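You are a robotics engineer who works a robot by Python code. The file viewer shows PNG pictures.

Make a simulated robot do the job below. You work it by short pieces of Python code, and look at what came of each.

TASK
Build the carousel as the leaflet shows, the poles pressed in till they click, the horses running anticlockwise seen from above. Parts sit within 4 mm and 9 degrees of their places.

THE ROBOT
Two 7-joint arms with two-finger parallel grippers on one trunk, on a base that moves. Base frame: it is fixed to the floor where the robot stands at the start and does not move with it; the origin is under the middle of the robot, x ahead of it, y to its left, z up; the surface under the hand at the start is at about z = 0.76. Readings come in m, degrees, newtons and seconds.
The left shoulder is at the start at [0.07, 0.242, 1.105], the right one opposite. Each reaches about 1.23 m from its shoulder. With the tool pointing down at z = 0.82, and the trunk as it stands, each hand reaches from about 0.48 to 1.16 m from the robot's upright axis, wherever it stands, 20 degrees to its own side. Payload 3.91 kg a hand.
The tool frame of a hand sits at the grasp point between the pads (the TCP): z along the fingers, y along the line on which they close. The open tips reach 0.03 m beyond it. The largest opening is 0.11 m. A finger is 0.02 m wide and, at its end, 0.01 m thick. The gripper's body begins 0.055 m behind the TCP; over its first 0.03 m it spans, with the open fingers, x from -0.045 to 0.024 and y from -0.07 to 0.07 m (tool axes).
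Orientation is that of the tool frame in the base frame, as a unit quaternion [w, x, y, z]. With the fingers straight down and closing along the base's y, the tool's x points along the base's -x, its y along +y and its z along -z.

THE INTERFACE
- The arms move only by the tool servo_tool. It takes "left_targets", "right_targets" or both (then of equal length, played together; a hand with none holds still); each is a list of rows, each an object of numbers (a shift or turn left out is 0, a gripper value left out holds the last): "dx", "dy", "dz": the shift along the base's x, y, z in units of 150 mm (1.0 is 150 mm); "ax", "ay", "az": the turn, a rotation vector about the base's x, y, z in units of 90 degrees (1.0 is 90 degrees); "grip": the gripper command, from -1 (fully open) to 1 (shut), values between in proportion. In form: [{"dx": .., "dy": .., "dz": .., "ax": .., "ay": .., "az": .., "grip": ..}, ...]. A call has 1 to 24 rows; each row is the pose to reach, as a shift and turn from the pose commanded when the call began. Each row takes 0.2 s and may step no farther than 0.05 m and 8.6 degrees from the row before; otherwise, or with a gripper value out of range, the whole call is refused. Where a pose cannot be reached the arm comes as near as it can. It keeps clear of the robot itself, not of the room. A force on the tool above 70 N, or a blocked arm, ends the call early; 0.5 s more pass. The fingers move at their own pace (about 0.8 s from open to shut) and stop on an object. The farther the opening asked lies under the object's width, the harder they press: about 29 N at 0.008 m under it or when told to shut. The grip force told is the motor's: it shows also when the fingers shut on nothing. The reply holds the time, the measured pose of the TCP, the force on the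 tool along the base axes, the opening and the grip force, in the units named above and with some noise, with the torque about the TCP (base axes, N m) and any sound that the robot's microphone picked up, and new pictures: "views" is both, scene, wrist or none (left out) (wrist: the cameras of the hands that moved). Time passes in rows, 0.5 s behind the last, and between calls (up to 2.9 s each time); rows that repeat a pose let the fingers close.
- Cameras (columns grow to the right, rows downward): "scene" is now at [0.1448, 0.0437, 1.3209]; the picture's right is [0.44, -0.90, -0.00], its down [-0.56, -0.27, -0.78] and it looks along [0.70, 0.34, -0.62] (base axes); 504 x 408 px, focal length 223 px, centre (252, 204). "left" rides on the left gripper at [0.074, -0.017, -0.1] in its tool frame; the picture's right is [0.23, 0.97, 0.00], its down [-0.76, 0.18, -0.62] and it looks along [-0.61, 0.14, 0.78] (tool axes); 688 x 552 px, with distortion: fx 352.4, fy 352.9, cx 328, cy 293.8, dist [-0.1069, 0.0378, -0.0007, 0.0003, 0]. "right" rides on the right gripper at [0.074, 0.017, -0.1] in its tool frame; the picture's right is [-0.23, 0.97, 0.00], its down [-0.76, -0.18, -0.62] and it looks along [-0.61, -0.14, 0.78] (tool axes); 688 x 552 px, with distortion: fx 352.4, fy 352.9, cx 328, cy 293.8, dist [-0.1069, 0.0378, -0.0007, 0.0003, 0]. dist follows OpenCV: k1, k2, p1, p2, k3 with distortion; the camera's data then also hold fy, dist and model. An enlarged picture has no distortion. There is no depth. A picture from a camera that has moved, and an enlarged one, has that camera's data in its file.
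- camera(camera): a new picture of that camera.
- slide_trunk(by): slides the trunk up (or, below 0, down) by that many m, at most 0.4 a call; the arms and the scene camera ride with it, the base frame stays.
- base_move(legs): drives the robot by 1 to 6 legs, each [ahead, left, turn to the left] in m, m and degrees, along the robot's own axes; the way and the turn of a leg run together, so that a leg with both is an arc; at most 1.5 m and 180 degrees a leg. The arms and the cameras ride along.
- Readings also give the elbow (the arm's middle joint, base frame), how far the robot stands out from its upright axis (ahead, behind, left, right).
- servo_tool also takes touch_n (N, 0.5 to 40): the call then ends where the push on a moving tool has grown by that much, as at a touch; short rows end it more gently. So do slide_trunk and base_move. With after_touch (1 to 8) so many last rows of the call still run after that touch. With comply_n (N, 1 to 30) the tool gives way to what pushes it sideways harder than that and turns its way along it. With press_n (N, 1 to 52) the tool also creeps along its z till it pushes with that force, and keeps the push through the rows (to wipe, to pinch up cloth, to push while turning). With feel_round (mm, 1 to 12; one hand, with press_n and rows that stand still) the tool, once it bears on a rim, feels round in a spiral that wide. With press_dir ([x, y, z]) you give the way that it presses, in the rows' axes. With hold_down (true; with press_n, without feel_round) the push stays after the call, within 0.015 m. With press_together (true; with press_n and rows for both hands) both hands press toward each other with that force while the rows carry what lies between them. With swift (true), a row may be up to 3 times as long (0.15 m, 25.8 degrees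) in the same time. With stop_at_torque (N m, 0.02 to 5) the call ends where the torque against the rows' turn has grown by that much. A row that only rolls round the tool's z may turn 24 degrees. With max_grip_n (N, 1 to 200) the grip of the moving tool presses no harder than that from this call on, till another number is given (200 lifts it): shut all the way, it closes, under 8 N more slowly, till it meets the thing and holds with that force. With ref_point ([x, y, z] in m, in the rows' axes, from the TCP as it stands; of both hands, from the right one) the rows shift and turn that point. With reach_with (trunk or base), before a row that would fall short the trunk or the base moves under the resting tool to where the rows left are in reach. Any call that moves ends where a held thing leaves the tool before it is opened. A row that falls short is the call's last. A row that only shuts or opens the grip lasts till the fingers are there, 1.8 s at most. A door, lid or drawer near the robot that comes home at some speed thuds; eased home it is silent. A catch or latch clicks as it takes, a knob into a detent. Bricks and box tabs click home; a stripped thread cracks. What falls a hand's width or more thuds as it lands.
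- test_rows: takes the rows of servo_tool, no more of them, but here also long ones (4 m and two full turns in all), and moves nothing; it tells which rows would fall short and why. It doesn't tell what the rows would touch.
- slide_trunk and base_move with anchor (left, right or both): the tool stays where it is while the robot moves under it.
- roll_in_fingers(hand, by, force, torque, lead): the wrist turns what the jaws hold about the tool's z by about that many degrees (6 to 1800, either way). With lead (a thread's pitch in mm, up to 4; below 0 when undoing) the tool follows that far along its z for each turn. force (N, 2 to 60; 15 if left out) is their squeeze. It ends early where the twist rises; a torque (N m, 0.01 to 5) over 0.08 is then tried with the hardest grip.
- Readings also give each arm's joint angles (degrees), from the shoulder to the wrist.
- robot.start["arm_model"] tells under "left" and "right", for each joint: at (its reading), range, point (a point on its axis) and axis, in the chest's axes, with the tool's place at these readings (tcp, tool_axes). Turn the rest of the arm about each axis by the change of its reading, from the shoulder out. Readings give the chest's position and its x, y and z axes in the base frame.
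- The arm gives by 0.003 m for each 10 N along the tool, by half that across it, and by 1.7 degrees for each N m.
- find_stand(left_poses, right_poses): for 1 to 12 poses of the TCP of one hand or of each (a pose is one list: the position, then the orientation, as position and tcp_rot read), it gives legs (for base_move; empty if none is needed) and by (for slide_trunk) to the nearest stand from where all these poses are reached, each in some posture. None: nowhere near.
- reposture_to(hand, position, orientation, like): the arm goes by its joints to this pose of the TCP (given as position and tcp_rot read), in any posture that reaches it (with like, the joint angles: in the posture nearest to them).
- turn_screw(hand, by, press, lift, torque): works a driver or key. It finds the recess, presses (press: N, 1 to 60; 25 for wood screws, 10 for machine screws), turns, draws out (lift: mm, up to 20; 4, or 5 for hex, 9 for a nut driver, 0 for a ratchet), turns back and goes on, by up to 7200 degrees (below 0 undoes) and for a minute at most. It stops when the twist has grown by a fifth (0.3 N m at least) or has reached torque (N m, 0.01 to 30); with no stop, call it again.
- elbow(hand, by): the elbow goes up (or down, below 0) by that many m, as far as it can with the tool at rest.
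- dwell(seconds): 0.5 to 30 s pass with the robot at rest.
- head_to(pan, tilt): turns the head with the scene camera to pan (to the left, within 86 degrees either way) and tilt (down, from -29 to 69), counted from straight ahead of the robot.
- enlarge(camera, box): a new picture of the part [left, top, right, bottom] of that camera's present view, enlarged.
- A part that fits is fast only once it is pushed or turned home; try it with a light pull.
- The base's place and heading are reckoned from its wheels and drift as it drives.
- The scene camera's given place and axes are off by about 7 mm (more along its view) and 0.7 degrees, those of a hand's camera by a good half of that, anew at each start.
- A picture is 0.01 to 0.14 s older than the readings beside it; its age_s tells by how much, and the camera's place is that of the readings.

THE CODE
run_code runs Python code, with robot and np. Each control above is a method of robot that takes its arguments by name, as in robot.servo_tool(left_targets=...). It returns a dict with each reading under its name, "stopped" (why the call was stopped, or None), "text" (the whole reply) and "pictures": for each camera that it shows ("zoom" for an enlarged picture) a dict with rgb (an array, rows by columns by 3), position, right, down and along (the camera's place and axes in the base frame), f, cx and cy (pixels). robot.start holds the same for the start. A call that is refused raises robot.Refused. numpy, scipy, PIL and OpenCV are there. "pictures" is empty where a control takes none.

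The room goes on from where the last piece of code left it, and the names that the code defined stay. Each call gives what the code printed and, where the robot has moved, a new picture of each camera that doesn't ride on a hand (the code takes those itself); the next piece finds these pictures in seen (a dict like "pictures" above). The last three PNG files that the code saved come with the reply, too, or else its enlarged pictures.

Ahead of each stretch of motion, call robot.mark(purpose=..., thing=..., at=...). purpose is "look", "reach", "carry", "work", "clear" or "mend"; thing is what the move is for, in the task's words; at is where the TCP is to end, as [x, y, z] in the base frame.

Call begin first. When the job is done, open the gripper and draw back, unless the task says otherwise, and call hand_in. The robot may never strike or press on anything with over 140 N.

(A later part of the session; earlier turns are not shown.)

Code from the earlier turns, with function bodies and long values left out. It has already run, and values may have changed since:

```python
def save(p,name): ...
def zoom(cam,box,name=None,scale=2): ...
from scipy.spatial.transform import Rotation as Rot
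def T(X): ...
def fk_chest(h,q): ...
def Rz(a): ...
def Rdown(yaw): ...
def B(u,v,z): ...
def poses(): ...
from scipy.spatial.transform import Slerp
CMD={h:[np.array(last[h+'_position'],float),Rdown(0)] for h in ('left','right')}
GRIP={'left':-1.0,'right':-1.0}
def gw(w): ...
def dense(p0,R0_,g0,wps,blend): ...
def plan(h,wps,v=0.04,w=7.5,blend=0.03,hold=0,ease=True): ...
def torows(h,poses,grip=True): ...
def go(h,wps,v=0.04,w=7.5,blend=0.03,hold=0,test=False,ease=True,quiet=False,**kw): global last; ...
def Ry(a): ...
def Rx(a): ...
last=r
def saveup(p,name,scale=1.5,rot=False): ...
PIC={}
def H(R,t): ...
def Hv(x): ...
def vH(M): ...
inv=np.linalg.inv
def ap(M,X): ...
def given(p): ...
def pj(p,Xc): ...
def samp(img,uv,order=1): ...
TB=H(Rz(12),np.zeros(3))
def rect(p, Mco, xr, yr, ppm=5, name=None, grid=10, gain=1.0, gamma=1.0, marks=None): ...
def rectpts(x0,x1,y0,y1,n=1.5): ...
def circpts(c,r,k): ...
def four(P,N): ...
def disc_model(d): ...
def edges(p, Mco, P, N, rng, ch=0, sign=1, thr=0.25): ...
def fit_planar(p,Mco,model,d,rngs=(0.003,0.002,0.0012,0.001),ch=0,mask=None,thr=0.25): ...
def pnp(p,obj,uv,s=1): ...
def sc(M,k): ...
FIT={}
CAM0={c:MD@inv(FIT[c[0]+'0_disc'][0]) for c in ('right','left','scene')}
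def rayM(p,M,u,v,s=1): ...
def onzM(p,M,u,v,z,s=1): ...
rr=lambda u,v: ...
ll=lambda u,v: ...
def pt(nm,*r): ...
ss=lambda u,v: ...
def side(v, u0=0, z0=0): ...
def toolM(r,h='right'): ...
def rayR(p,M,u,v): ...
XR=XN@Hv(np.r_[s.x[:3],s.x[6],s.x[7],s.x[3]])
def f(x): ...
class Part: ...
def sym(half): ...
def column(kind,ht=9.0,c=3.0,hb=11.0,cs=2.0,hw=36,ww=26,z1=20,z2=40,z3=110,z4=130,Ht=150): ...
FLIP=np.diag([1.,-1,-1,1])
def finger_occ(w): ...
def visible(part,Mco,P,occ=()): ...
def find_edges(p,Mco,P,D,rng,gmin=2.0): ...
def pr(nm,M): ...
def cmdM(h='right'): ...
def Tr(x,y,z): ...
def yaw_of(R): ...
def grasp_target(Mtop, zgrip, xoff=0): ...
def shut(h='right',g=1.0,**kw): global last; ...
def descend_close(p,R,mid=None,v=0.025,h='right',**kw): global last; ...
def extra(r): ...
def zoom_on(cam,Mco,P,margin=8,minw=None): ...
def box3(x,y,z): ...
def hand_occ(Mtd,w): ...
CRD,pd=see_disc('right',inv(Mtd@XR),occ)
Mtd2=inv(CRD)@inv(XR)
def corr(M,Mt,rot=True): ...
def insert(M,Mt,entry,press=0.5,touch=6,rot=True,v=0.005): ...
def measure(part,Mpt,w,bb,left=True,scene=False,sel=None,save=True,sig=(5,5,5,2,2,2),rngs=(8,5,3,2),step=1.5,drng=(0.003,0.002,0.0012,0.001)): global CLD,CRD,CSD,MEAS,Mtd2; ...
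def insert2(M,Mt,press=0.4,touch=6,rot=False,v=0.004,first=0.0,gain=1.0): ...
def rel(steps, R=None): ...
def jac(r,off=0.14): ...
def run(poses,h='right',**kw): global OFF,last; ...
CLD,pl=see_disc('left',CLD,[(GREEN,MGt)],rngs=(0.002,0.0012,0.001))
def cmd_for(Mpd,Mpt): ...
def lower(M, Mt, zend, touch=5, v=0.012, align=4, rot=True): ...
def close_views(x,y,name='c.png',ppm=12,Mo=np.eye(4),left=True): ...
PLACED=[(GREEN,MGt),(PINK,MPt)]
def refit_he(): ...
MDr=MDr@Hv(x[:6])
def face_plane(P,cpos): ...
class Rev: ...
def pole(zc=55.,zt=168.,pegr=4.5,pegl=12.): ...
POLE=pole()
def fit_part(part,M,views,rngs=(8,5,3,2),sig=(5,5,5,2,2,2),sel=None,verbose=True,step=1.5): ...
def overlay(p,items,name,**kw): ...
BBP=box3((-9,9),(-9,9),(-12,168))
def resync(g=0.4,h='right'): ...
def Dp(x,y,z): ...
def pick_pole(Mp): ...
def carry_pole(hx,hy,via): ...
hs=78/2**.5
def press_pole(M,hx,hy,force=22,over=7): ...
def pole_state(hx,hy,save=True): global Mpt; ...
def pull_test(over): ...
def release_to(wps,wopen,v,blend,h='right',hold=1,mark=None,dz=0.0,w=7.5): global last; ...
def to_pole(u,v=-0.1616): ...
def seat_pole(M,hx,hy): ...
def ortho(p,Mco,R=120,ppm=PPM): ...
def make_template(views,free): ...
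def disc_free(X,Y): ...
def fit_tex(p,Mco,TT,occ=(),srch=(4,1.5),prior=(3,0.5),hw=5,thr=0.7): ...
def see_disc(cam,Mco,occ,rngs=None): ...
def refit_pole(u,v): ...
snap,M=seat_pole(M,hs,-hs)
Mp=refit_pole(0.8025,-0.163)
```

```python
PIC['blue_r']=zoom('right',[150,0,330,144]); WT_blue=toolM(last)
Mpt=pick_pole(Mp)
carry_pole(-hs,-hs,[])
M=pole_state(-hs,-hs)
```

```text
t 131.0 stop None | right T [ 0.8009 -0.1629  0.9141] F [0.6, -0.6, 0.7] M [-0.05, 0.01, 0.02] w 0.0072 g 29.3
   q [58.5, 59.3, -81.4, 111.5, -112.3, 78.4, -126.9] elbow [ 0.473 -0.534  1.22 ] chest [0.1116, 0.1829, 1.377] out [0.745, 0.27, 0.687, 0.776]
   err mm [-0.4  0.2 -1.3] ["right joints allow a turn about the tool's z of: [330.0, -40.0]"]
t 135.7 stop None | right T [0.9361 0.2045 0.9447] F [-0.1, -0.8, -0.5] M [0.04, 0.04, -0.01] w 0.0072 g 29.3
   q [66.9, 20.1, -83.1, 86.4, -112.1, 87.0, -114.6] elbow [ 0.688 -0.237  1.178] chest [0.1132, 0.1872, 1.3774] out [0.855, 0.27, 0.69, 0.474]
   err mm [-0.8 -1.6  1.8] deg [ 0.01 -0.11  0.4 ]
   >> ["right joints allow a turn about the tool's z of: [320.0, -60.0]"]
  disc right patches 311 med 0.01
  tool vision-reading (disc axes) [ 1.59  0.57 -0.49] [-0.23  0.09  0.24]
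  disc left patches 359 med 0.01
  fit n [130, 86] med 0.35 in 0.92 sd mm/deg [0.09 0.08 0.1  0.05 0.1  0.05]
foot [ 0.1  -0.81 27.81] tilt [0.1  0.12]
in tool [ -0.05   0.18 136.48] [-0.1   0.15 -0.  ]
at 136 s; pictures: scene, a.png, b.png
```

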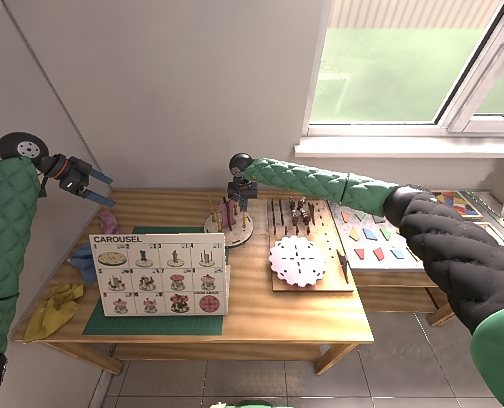

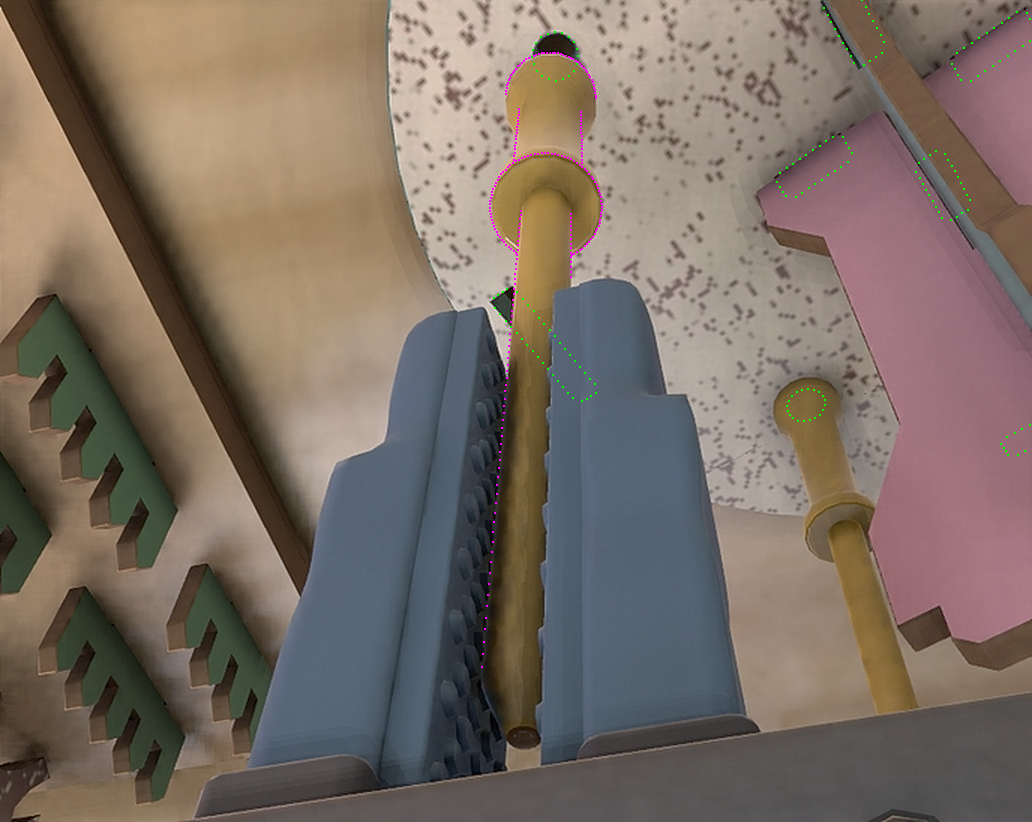

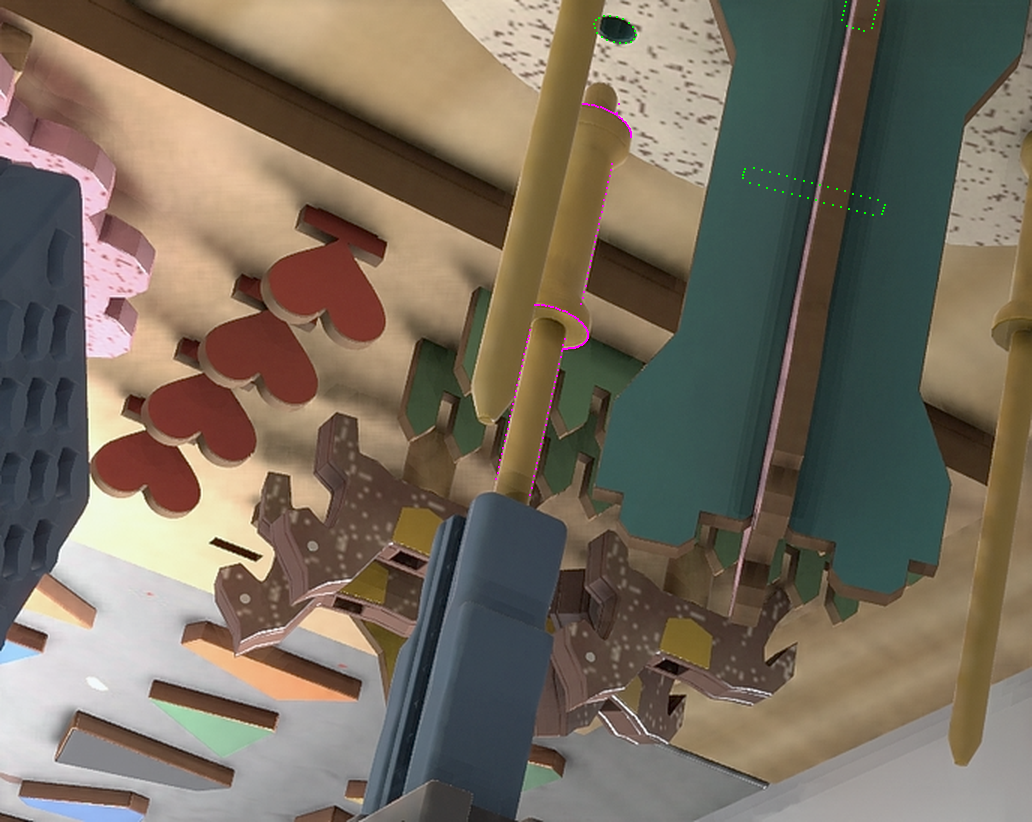

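```python
snap,M=seat_pole(M,-hs,-hs); print(snap)
PIC['fence_r']=zoom('right',[30,120,260,304],'a.png',1.5); WT_fence=toolM(last); CRD_fence=CRD.copy(); Mtd_fence=Mtd2.copy()
Mtl=CLD@Mtd2
zg=zoom_on('left',Mtl,box3((-50,95),(-60,60),(-200,30)),4); saveup(zg,'b.png'); PIC['grip_l']=zg; Mtl_grip=Mtl.copy()
save(robot.camera(camera='left')['pictures']['left'],'c.png')
```

```text
t 138.5 stop None | right T [0.9367 0.2066 0.9162] F [0.5, -3.1, 19.4] M [-0.05, 0.0, -0.01] w 0.0072 g 28.8
   q [65.7, 19.5, -84.1, 84.5, -113.2, 85.0, -115.4] elbow [ 0.684 -0.231  1.167] chest [0.111, 0.1852, 1.3779] out [0.855, 0.27, 0.689, 0.469]
   err mm [0.3 0.5 7.4] ['heard: snap']
  disc right patches 301 med 0.01
  tool vision-reading (disc axes) [ 0.04 -0.34 -0.03] [-0.01  0.09  0.46]
  disc left patches 358 med 0.01
  fit n [133, 70] med 0.37 in 0.91 sd mm/deg [0.1  0.07 0.1  0.05 0.11 0.05]
foot [-0.   -0.11  0.2 ] tilt [0.   0.16]
in tool [  0.24   0.1  136.05] [-0.05  0.18 -0.  ]
t 139.8 stop None | right T [0.9369 0.2064 0.9162] F [-1.0, -0.4, -1.9] M [0.06, -0.03, -0.02] w 0.0072 g 29.0
   q [65.7, 19.7, -84.1, 84.9, -113.1, 85.1, -115.1] elbow [ 0.684 -0.233  1.167] chest [0.1124, 0.1872, 1.3777] out [0.855, 0.27, 0.69, 0.47]
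   err mm [ 0.5  0.4 -0.8] []
['left_mean force: [0.1, -0.27, 0.31]', 'right_mean force: [-0.61, -0.53, -0.94]']
  disc right patches 299 med 0.01
  tool vision-reading (disc axes) [ 0.01 -0.4  -0.04] [-0.1   0.1   0.33]
  disc left patches 360 med 0.01
  fit n [133, 70] med 0.33 in 0.93 sd mm/deg [0.1  0.07 0.1  0.05 0.11 0.05]
foot [ 0.02 -0.13  0.17] tilt [0.02 0.07]
in tool [  0.21   0.17 136.07] [-0.08  0.15 -0.  ]
left cam vs first [-0.54 -0.54 -0.07] [-0.01 -0.   -0.41]
True
at 140 s; pictures: scene, a.png, b.png, c.png
```

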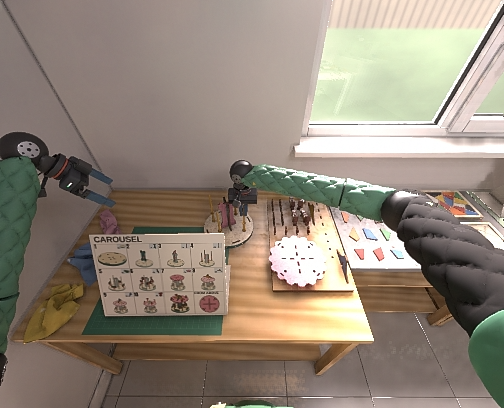

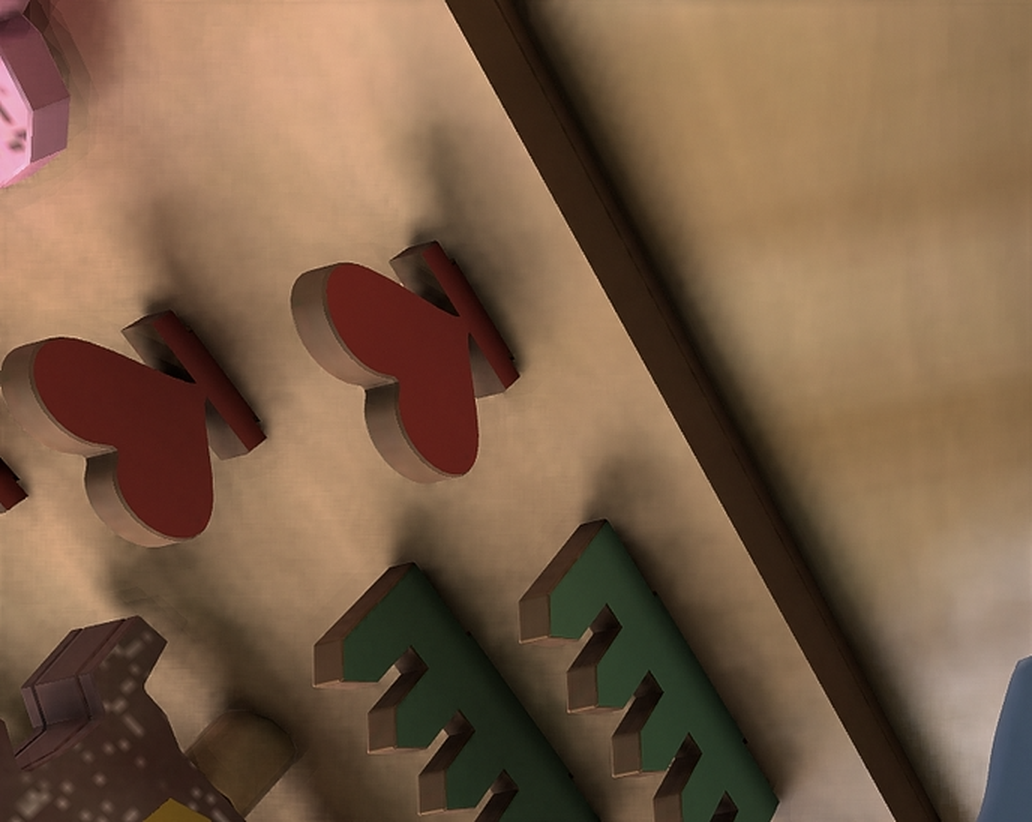

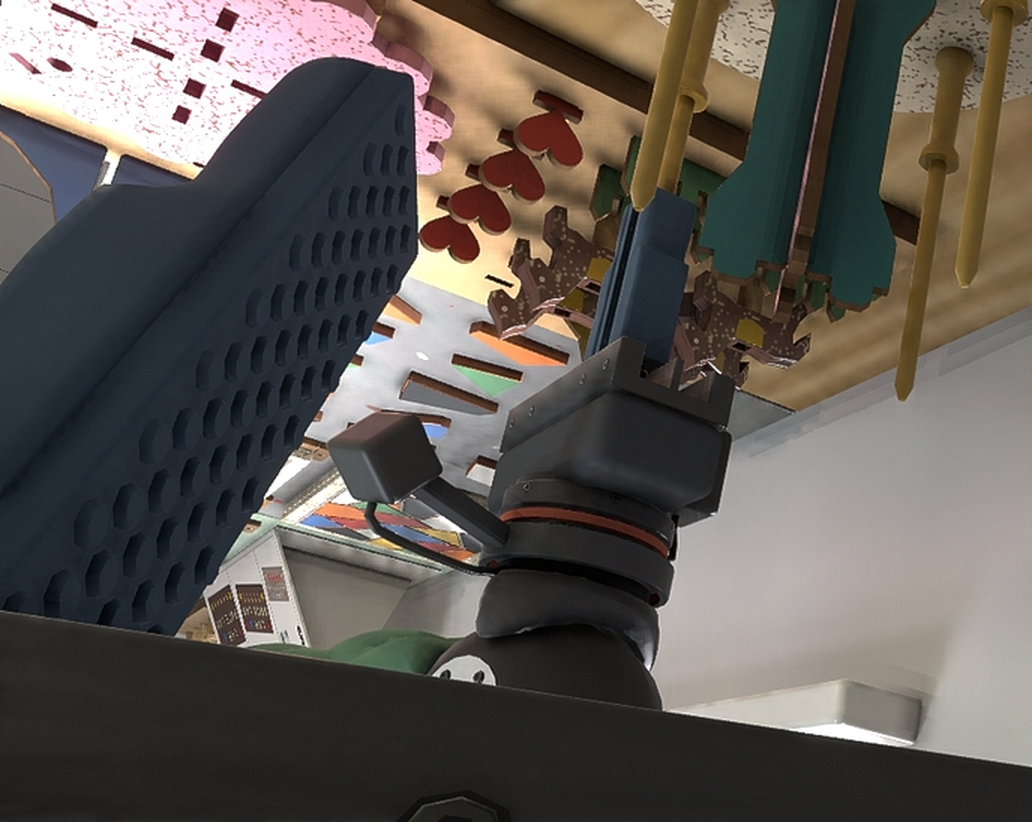

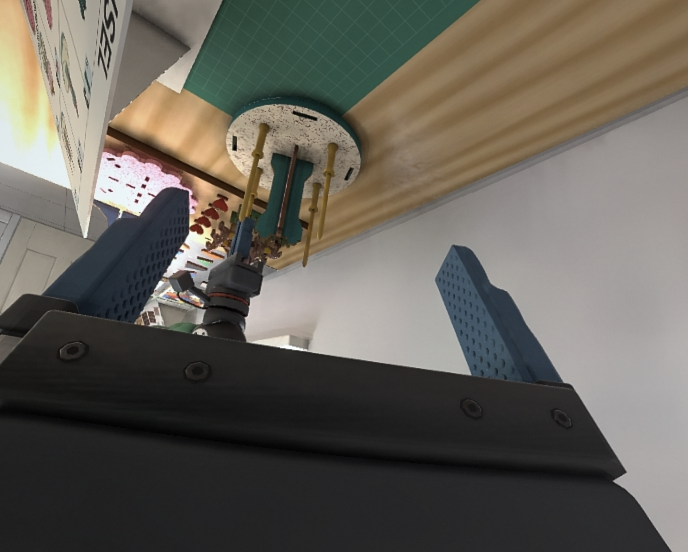

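```python
PLACED.append((pole(),Tr(-hs,-hs,0)))
MDr=MDr@H(Rz(-0.35),[-0.0004,-0.0004,0])
CSD,ps=see_disc('scene',FIT['s0_disc'][0],PLACED+hand_occ(Mtd2,0.008)); CSW=CSD@inv(MDr)
zf=zoom('scene',[215,130,425,300])
Wt=toolM(last); wr=ap(Wt,[0,0,-0.19]); q=np.array(last['right_joint angles']); C=np.array(last['chest axes']).T; pts=fk_chest('right',q)[2]@C.T+last['chest position']; el=pts[3]
print(T(wr),T(pts[5]),T(pts[4]),T(el))
ax=(el-wr)/np.linalg.norm(el-wr); cp=inv(CSW)[:3,3]; n=np.cross(ax,wr-cp); n/=np.linalg.norm(n)
I1=rect(zf,CSW@H(np.array([ax,-n*np.sign(-n[2]),np.cross(ax,-n*np.sign(-n[2]))]).T,wr),(-70,330),(-130,110),2.8,'a.png',grid=20)
# gripper width, seen by the scene camera at the start
Wt0=H(Rdown(12.2),B(0.9084,-0.0252,1.3677)); 
Mf=inv(CAM0['scene'])@Wt0@H(np.array([[0,0,1],[-1,0,0],[0,-1,0.]]),[0.022,0,0])
rect(PIC['s0_grip'],Mf,(-90,90),(-45,200),3.6,'b.png',grid=10,gamma=0.6)
```

```text
disc scene patches 291 med 0.02
[0.9361 0.2065 1.1062] [0.9277 0.204  1.1134] [ 0.7849 -0.1027  1.1404] [ 0.6871 -0.2317  1.1672]
at 140 s; pictures: a.png, b.png
```

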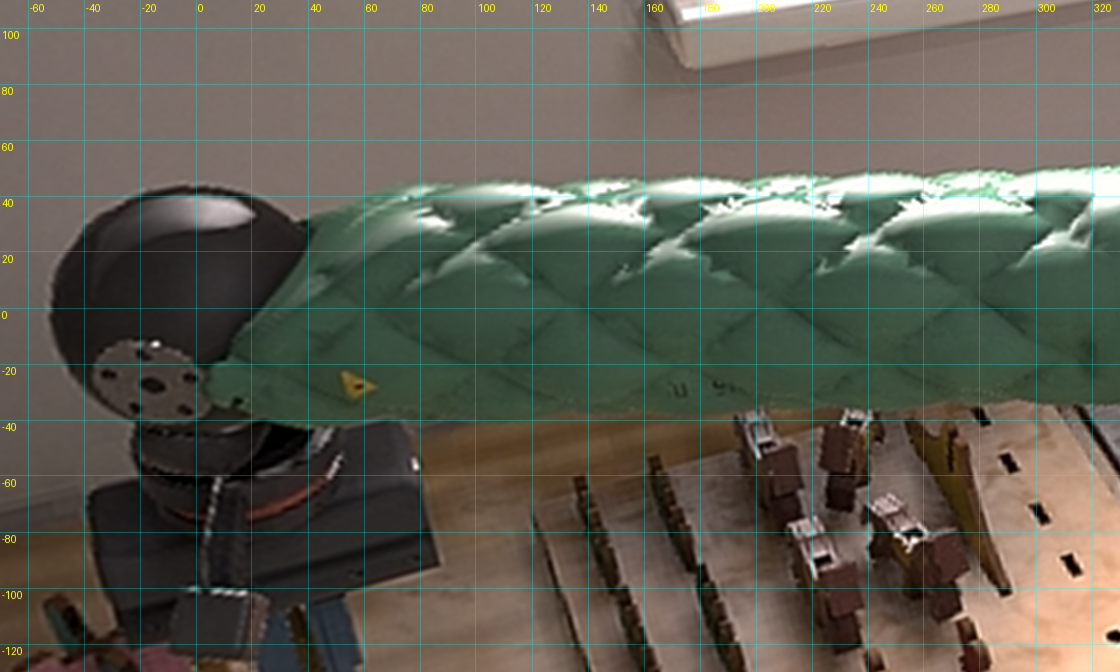

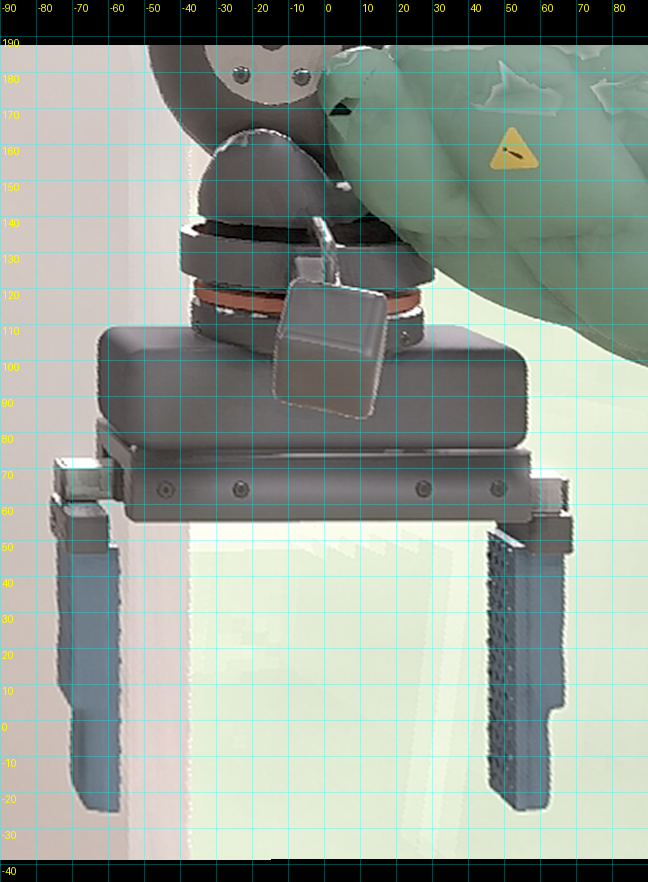

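```python
def fence(hb=11.5,c=3.0,zg=14.,zs=25.,zt=31.):
    half=[(18-c,-hb),(18,-hb+c),(18,0),(35,0),(35,zs),(30,zt),(25,zs),(25,zg),(20,zg),(20,zs),(15,zt),(10,zs),(10,zg),(5,zg),(5,zs)]
    return Part(half+[(0,zt)]+[(-x,z) for x,z in half[::-1]])
FENCE=fence(); BBF=box3((-35,35),(-3,3),(-11,31))
def TF(u,v,z=0.778,yaw=0): return TB@H(Rz(180+yaw),[u,v,z])
Cw=inv(WT_fence@XR)
zf2=zoom('right',[90,215,250,345]); 
FP={}
for nm,(u,v) in dict(FL=(0.997,0.0695),FR=(0.997,0.0295)).items():
    W=fit_part(FENCE,TF(u,v),[(zf2,Cw,[(o,WT_fence) for o in finger_occ(0.008)])],sel=lambda P:P[:,2]>=0,rngs=(16,10,6,3,2),sig=(4,4,0.7,.5,.3,1)); pr(nm,inv(TB)@W@H(Rz(180),[0,0,0])); FP[nm]=W
overlay(zf2,[(FENCE,Cw@W) for W in FP.values()],'a.png')
def cloud_part(part,M,step=3):
    if isinstance(part,Rev):
        z=np.arange(0,168.1,step); r=np.interp(z,part.prof[:,1],part.prof[:,0]); P=np.concatenate([np.c_[r*np.cos(a),r*np.sin(a),z] for a in np.arange(8)*np.pi/4])/1000
    else: P=part.samples(step)[0]
    return ap(M,P)
def dbox(P,lo,hi): return np.linalg.norm(np.maximum(np.maximum(np.array(lo)-P,P-np.array(hi)),0),axis=1)
def hand_dist(P,w,held=None):
    P=P*1000; w=w*1000; d={}
    d['finger']=np.minimum(dbox(P,(-10,w/2,-55),(10,w/2+15,30)),dbox(P,(-10,-w/2-15,-55),(10,-w/2,30)))
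    d['body']=dbox(P,(-24,-56,-107),(24,56,-55)); d['back']=dbox(P,(-45,-25,-112),(-24,25,-70))
    d['flange']=np.hypot(np.maximum(np.hypot(P[:,0],P[:,1])-38,0),np.maximum(np.maximum(-150-P[:,2],P[:,2]+107),0))
    d['wrist']=np.linalg.norm(P-[0,0,-190],axis=1)-48
    d['cam']=np.minimum(np.linalg.norm(P-[77,21,-107],axis=1)-24,np.linalg.norm(P-[50,13,-120],axis=1)-16)
    if held is not None:
        Mh,bb=held; Q=ap(inv(Mh),P/1000)*1000; d['held']=dbox(Q,bb.min(0)*1000,bb.max(0)*1000)
    return d
LEAFP=np.array([B(0.572+0.145*t,v,0.762+0.27*t) for t in np.linspace(0,1,12) for v in np.linspace(0.245,0.68,25)])
def check(poses,held=None,extra_obs=(),skip_held_last=0):
    obs=np.vstack([cloud_part(p,MDr@M) for p,M in PLACED]+[LEAFP]+list(extra_obs)); best={}
    prev=(CMD['right'][0],CMD['right'][1],GRIP['right'])
    for k,(p,R,g) in enumerate(poses):
        for t in (0.33,0.66,1):
            Rt=Slerp([0,1],Rot.from_matrix([prev[1],R]))(t).as_matrix(); pt_=prev[0]*(1-t)+p*t
            w=max((1-g)*0.055,0.0) if held is None else 0.018 if held[1][:,1].max()>0.005 and held[1][:,1].max()<0.05 else 0.006
            for n,d in hand_dist(ap(inv(H(Rt,pt_)),obs),w,held).items():
                if n=='held' and k>=len(poses)-skip_held_last: continue
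                if n not in best or d.min()<best[n][0]: best[n]=(round(d.min(),1),k)
        prev=(p,R,g)
    print('  clearance mm (row):',best); return best
MFt=lambda a:H(Rz(a+90),Rz(a)@[0.1,0,0])   # fence at the slot whose direction is a (disc axes); part x = anticlockwise tangent
Mpt=Tr(0,0,35)@FLIP
for a in (90,0,270,180):
    W=MDr@MFt(a)@inv(Mpt); print(a,T(W[:3,3]),round(yaw_of(W[:3,:3])-12,1),{k:round(v.min(),1) for k,v in hand_dist(ap(inv(W),np.vstack([cloud_part(p,MDr@M) for p,M in PLACED]+[LEAFP])),0.02).items()})
```

```text
fit n [349] med 0.59 in 0.69 sd mm/deg [0.15 0.16 0.22 0.14 0.1  0.11]
FL [1000.99   68.89  777.86] [0.2  0.12 0.49]
  fit n [334] med 0.33 in 0.74 sd mm/deg [0.13 0.18 0.18 0.2  0.09 0.12]
FR [1001.     29.75  778.08] [0.15 0.03 0.34]
90 [0.9233 0.3698 0.8149] 24.2 {'finger': np.float64(39.0), 'body': np.float64(8.0), 'back': np.float64(18.5), 'flange': np.float64(26.0), 'wrist': np.float64(42.0), 'cam': np.float64(38.1)}
0 [1.0555 0.3195 0.8149] -65.8 {'finger': np.float64(39.0), 'body': np.float64(8.0), 'back': np.float64(18.5), 'flange': np.float64(26.0), 'wrist': np.float64(42.0), 'cam': np.float64(38.1)}
270 [1.0052 0.1873 0.8149] -155.8 {'finger': np.float64(39.0), 'body': np.float64(8.0), 'back': np.float64(18.5), 'flange': np.float64(26.0), 'wrist': np.float64(42.0), 'cam': np.float64(38.1)}
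180 [0.8731 0.2376 0.8149] 114.2 {'finger': np.float64(39.0), 'body': np.float64(8.0), 'back': np.float64(18.5), 'flange': np.float64(26.0), 'wrist': np.float64(42.0), 'cam': np.float64(38.1)}
at 140 s; pictures: a.png
```

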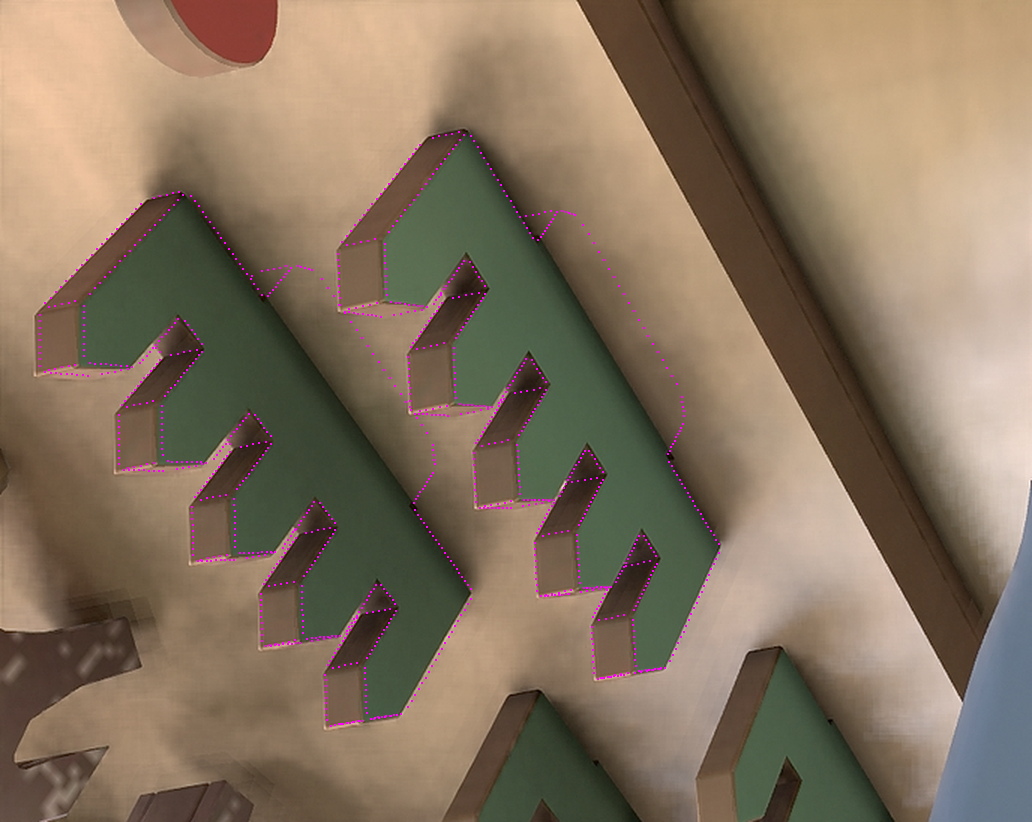

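```python
def score(part,M,views,sel=None):
    o=[]
    for p,Mc,occ in views:
        P,D=part.samples(1.5)
        if sel is not None: m=sel(P*1000); P=P[m]; D=D[m]
        v=visible(part,Mc@M,P,[(q,Mc@Mo) for q,Mo in occ]); e,n,ok,w=find_edges(p,Mc@M,P,D,3); ok&=v
        o.append(np.minimum(abs(((pj(p,ap(Mc@M,P[ok]))-e[ok])*n[ok]).sum(1)),1.5))
    return np.concatenate(o).mean()
res=[]
for zg,zs,zt in [(14,25,31),(14,24,30),(14,25,30),(14,24,31),(13.5,24.5,30),(14,24.5,30.5),(13.5,24,30),(15,25,30)]:
    Fp=fence(zg=zg,zs=zs,zt=zt); sc_=0
    for W in FP.values():
        W2=fit_part(Fp,W,[(zf2,Cw,[])],sel=lambda P:P[:,2]>=0,rngs=(4,2),sig=(4,4,1,.5,.3,1),verbose=False); sc_+=score(Fp,W2,[(zf2,Cw,[])],lambda P:P[:,2]>=0)
    res.append((round(sc_,3),zg,zs,zt))
print(sorted(res)); _,zg,zs,zt=sorted(res)[0]; FENCE=fence(zg=zg,zs=zs,zt=zt)
p0=CMD['right'][0].copy(); pg=B(1.091,0.069,0.858)
wps=[(p0+[0,0,0.07],None),(p0+[0,0,0.095],None),(pg+B(-0.02,0,0.085),Rdown(12.3),0.022),(pg,None)]
GRIP['right']=gw(0.028); check(plan('right',wps,v=[0.03,0.035,0.04,0.025],blend=[0,0.03,0.05])); GRIP['right']=1.0
robot.mark(purpose='clear',thing='pole',at=(p0+[0,0,0.09]).tolist())
release_to(wps,0.028,v=[0.03,0.035,0.04,0.025],blend=[0,0.03,0.05],dz=-0.8,mark=dict(purpose='reach',thing='fence',at=(pg-[0,0,0.045]).tolist()))
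def see_tray(part,W,bb,w,sel=lambda P:P[:,2]>=0,sig=(4,4,1,.7,.3,1.5),name='c.png',rngs=(20,12,8,5,3,2)):
    occ=[(o,np.eye(4)) for o in finger_occ(w)]; Mp=inv(toolM(last))@W; pa=zoom_on('right',inv(XR)@Mp,bb,14)
    Mp=fit_part(part,Mp,[(pa,inv(XR),occ)],sel=sel,rngs=rngs,sig=sig); pr('in tool',Mp@FLIP); pr('in table',inv(TB)@toolM(last)@Mp@H(Rz(180),[0,0,0]))
    overlay(pa,[(part,inv(XR)@Mp)],name,occ=[(o,inv(XR)) for o,_ in occ]); return Mp
Mp=see_tray(FENCE,TF(1.091,0.069,yaw=0.4),BBF,0.022)
```

```text
[(np.float64(1.502), 14, 25, 31), (np.float64(1.513), 14, 24, 31), (np.float64(1.55), 14, 25, 30), (np.float64(1.57), 15, 25, 30), (np.float64(1.597), 14, 24.5, 30.5), (np.float64(1.626), 13.5, 24.5, 30), (np.float64(1.64), 14, 24, 30), (np.float64(1.7), 13.5, 24, 30)]
  clearance mm (row): {'finger': (np.float64(9.8), 1), 'body': (np.float64(29.6), 0), 'back': (np.float64(49.9), 0), 'flange': (np.float64(81.6), 0), 'wrist': (np.float64(116.6), 0), 'cam': (np.float64(89.3), 0)}
opened 0.028 [0.7, 0.1, 0.4] None []
t 143.9 stop None | right T [1.0889 0.0695 0.8569] F [0.5, 0.3, 0.7] M [-0.01, 0.0, 0.0] w 0.0221 g 0.1
   q [66.4, 18.8, -83.0, 59.0, -109.1, 77.5, -139.3] elbow [ 0.69  -0.224  1.171] chest [0.1131, 0.1859, 1.3755] out [1.014, 0.27, 0.69, 0.468]
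   err mm [-2.2  0.1 -1.1] deg [-0.11 -0.01  0.1 ]
   >> ["right joints allow a turn about the tool's z of: [330.0, -30.0]"]
  fit n [352] med 0.25 in 0.91 sd mm/deg [0.11 0.04 0.19 0.09 0.11 0.04]
in tool [-0.5  -0.52 78.08] [-0.11 -0.06 -0.21]
in table [1089.34   68.86  778.82] [-0.   -0.05  0.61]
at 144 s; pictures: scene, c.png
```

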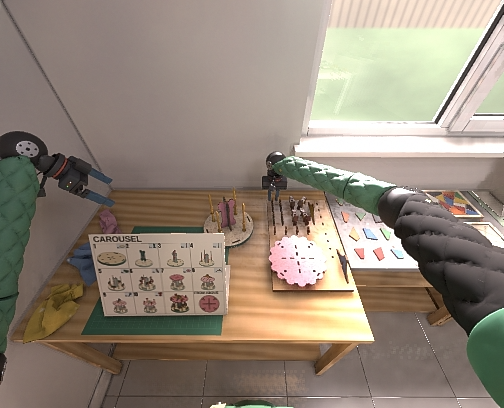

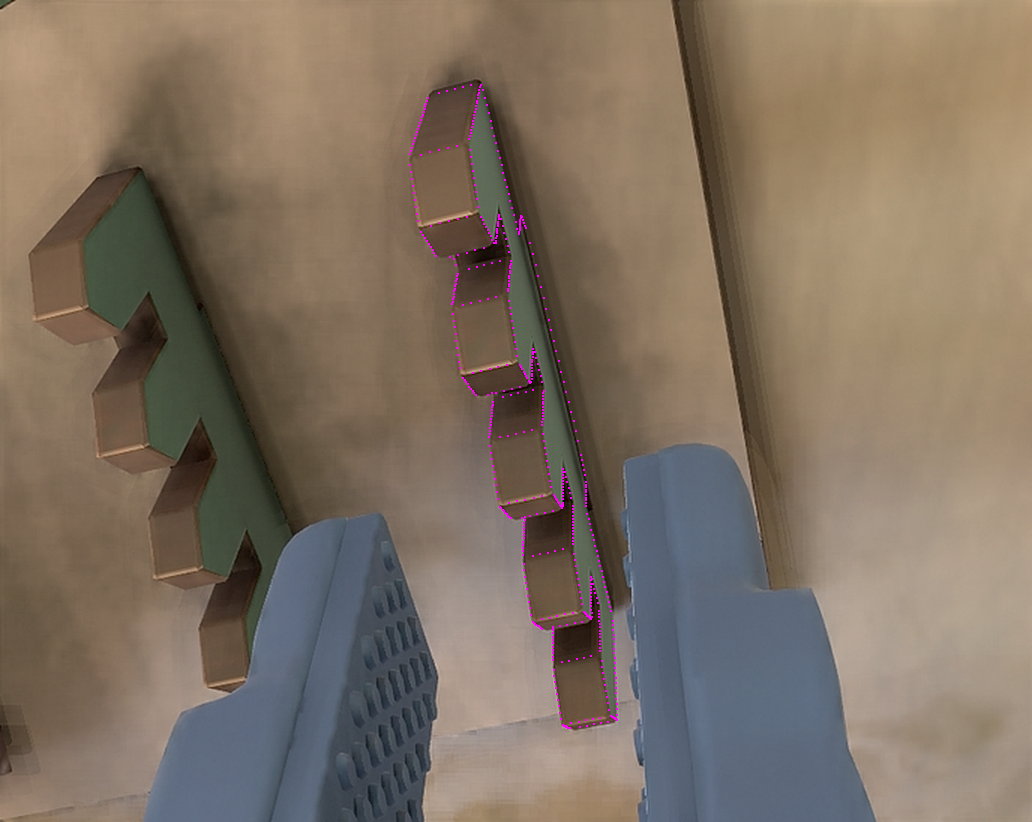

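```python
def pick_flat(Mp,Mpt,thing,wmin=0.004,wmax=0.0075,pre=0.035):
    W=cmdM()@Mp@inv(Mpt); R=Rdown(yaw_of(W[:3,:3])); p=(cmdM()@Mp)[:3,3]-R@Mpt[:3,3]
    robot.mark(purpose='reach',thing=thing,at=p.tolist())
    r=descend_close(p,R,mid=p+[0,0,pre],v=0.018); assert r['stopped'] is None and wmin<r['right_width']<wmax
def part_state(part,Mt,bb,w=0.006,left=True,sel=None,save=True,sig=(3,1,3,.5,1,.5),rngs=(10,6,3,2),scene=False):
    global Mpt,MDr
    M,Mpt=measure(part,Mpt,w,bb,left=left,sel=sel,save=save,sig=sig,rngs=rngs,scene=scene); pr('part in its place frame',inv(Mt)@M); pr('in tool',Mpt@FLIP)
    e=vH(inv(MDr)@toolM(last)@XR@CRD); MDr=MDr@H(Rz(np.degrees(e[5])*0.3),e[:3]*0.3)
    return M
Mpt=Tr(0,0,35)@FLIP
pick_flat(Mp,Mpt,'fence')
Mt=MFt(90); ph,Rp=cmd_for(Tr(0,0,19)@Mt,Mpt); out=MDr[:3,:3]@Mt[:3,:3]@[0,-1,0]
p0=CMD['right'][0].copy()
wps=[(p0+[0,0,0.025],None),(B(1.075,0.11,1.0),None),(np.r_[(ph+0.012*out)[:2],1.05],Rp),(np.r_[(ph+0.004*out)[:2],0.93],Rp),(ph,Rp)]
kw=dict(v=[0.013,0.04,0.04,0.035,0.025],blend=[0,0.06,0.05,0.02])
b=check(plan('right',wps,**kw),held=(Mpt,BBF)); go('right',wps,test=True)
```

```text
t 145.7 stop None | right T [1.0895 0.0688 0.813 ] F [-0.7, -0.1, 0.1] M [-0.01, 0.01, 0.02] w 0.0055 g 28.7
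   q [64.1, 16.8, -82.6, 54.5, -110.5, 75.1, -142.0] elbow [ 0.687 -0.209  1.152] chest [0.1122, 0.1871, 1.3754] out [1.016, 0.27, 0.69, 0.45]
   err mm [-0.9 -0.2 -1.4] ["right joints allow a turn about the tool's z of: [330.0, -30.0]"]
  clearance mm (row): {'finger': (np.float64(43.9), 21), 'body': (np.float64(8.0), 21), 'back': (np.float64(18.5), 21), 'flange': (np.float64(28.2), 21), 'wrist': (np.float64(55.0), 21), 'cam': (np.float64(39.8), 21), 'held': (np.float64(30.1), 10)}
19 rows: every row is in reach
at 146 s; pictures: scene
```

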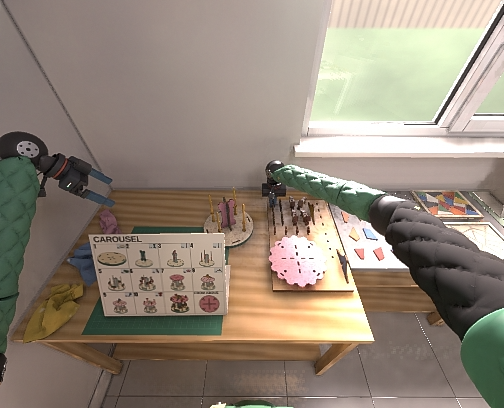

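```python
robot.mark(purpose='carry',thing='fence',at=(ph-[0,0,0.019]).tolist())
r=go('right',wps,hold=1,**kw); assert r['stopped'] is None; resync()
M=part_state(FENCE,Mt,BBF)
close_views((-40,40),(-10,10),Mo=Mt)
```

```text
t 150.5 stop None | right T [0.9254 0.3695 0.8353] F [0.2, 1.2, 0.1] M [0.0, 0.04, -0.01] w 0.0055 g 29.1
   q [63.9, 2.5, -89.9, 67.1, -114.1, 78.5, -137.3] elbow [ 0.695 -0.075  1.141] chest [0.1129, 0.1893, 1.3771] out [0.846, 0.27, 0.691, 0.314]
   err mm [2.1 0.1 1.4] deg [0.22 0.08 0.3 ]
   >> ["right joints allow a turn about the tool's z of: [330.0, -30.0]"]
  disc right patches 191 med 0.02
  tool vision-reading (disc axes) [-1.63  0.68 -2.13] [-0.1   0.05  0.02]
  disc left patches 204 med 0.01
  fit n [202, 294] med 0.36 in 0.79 sd mm/deg [0.05 0.05 0.07 0.08 0.1  0.09]
part in its place frame [ 0.04  0.24 15.92] [-0.47  0.99  0.36]
in tool [ 0.21  0.12 37.34] [-0.35 -0.98 -0.04]
at 151 s; pictures: scene, a.png, b.png, c.png
```

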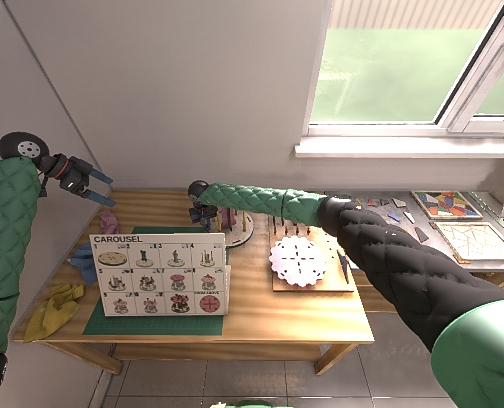

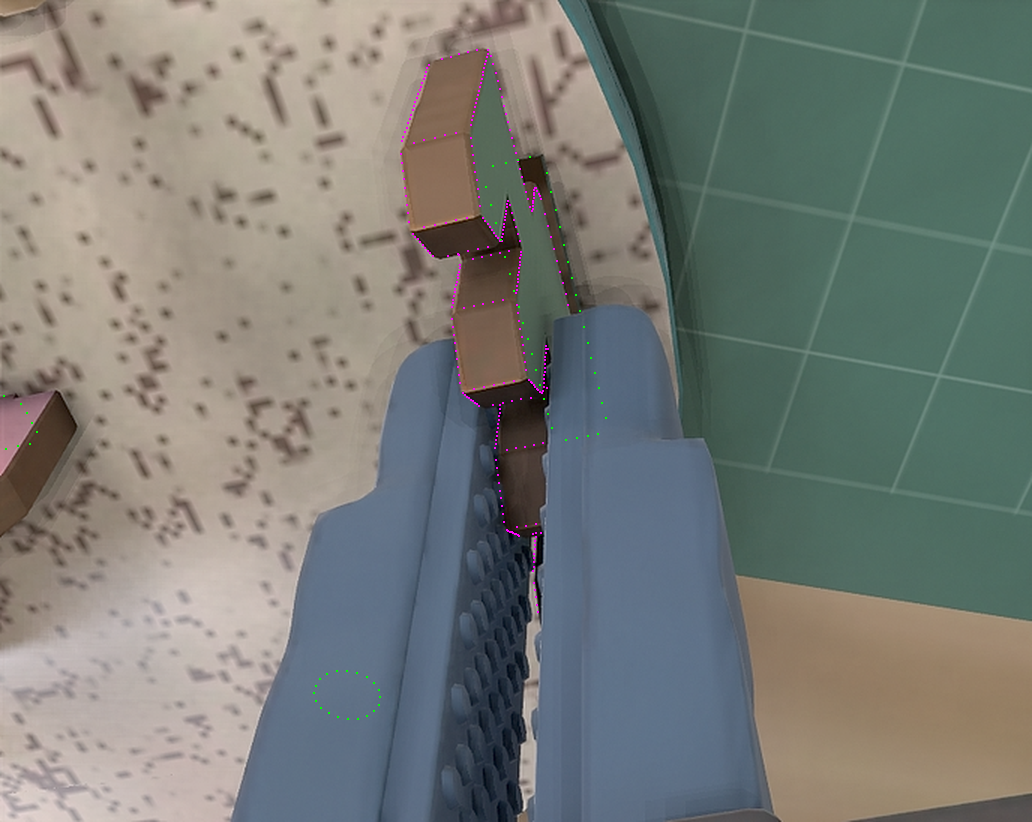

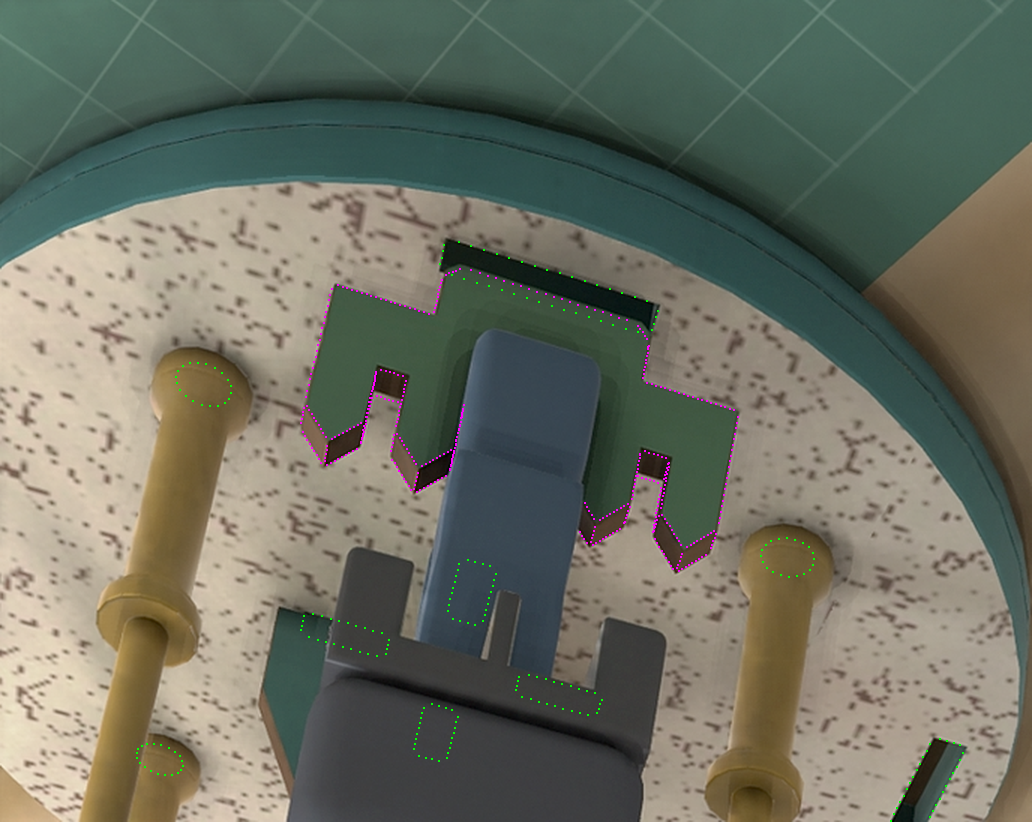

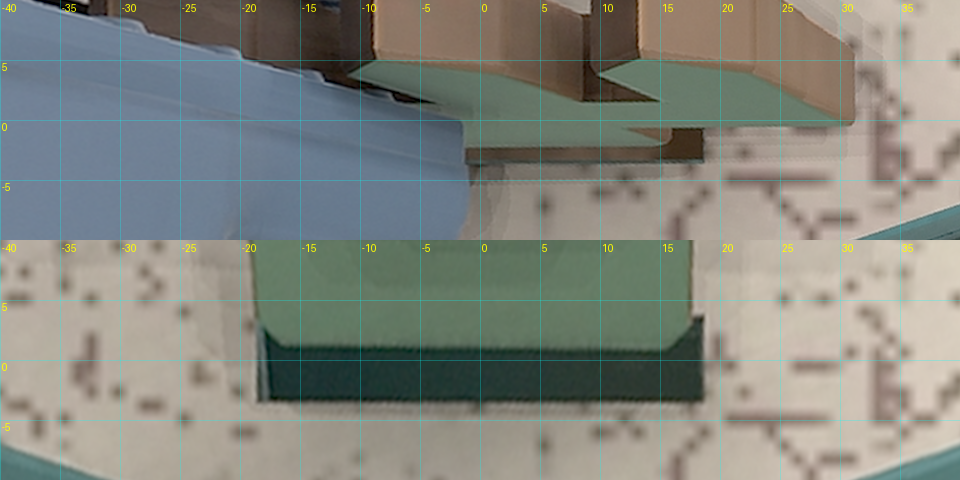

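```python
def fixM(M,Mt,keep=(0,1,1)):
    x=vH(inv(Mt)@M); x[3:]*=keep; return Mt@Hv(x)
def set_in(M,Mt,entry,keep=(0,1,1),touch=5,press=0.6,v=2.5):
    p,R=corr(fixM(M,Mt,keep),Mt); up=np.array([0,0,1e-3]); g=GRIP['right']; h0=(inv(Mt)@M)[2,3]*1000
    zs=[max(entry+2,h0-4),entry+1.5,entry+0.7]; n=int(np.ceil((entry+0.7+press)/v)); zs+=list(np.linspace(entry+0.7,-press,n+1)[1:])+[-press]*2
    return run([(p+z*up,R,g) for z in zs],touch_n=touch)
robot.mark(purpose='work',thing='fence',at=(CMD['right'][0]-[0,0,0.016]).tolist())
r=set_in(M,Mt,11.5)
M=part_state(FENCE,Mt,BBF,sel=lambda P:P[:,2]>=0)
```

```text
t 152.9 stop None | right T [0.9246 0.3705 0.8177] F [-0.6, 0.1, 1.9] M [-0.01, 0.1, 0.01] w 0.0055 g 28.6
   q [63.2, 1.6, -90.4, 64.9, -113.9, 78.2, -137.9] elbow [ 0.692 -0.064  1.134] chest [0.1125, 0.1891, 1.3771] out [0.85, 0.27, 0.691, 0.311]
   err mm [-0.2  0.3 -0.2] []
  disc right patches 153 med 0.02
  tool vision-reading (disc axes) [-0.09 -0.57  0.81] [-0.18 -0.08  0.14]
  disc left patches 198 med 0.01
  fit n [186, 252] med 0.28 in 0.81 sd mm/deg [0.05 0.07 0.07 0.14 0.1  0.08]
part in its place frame [-0.2   0.15  0.87] [-0.28  0.26 -0.07]
in tool [ 0.1   0.21 37.14] [-0.39 -1.13 -0.1 ]
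at 153 s; pictures: scene, a.png, b.png
```

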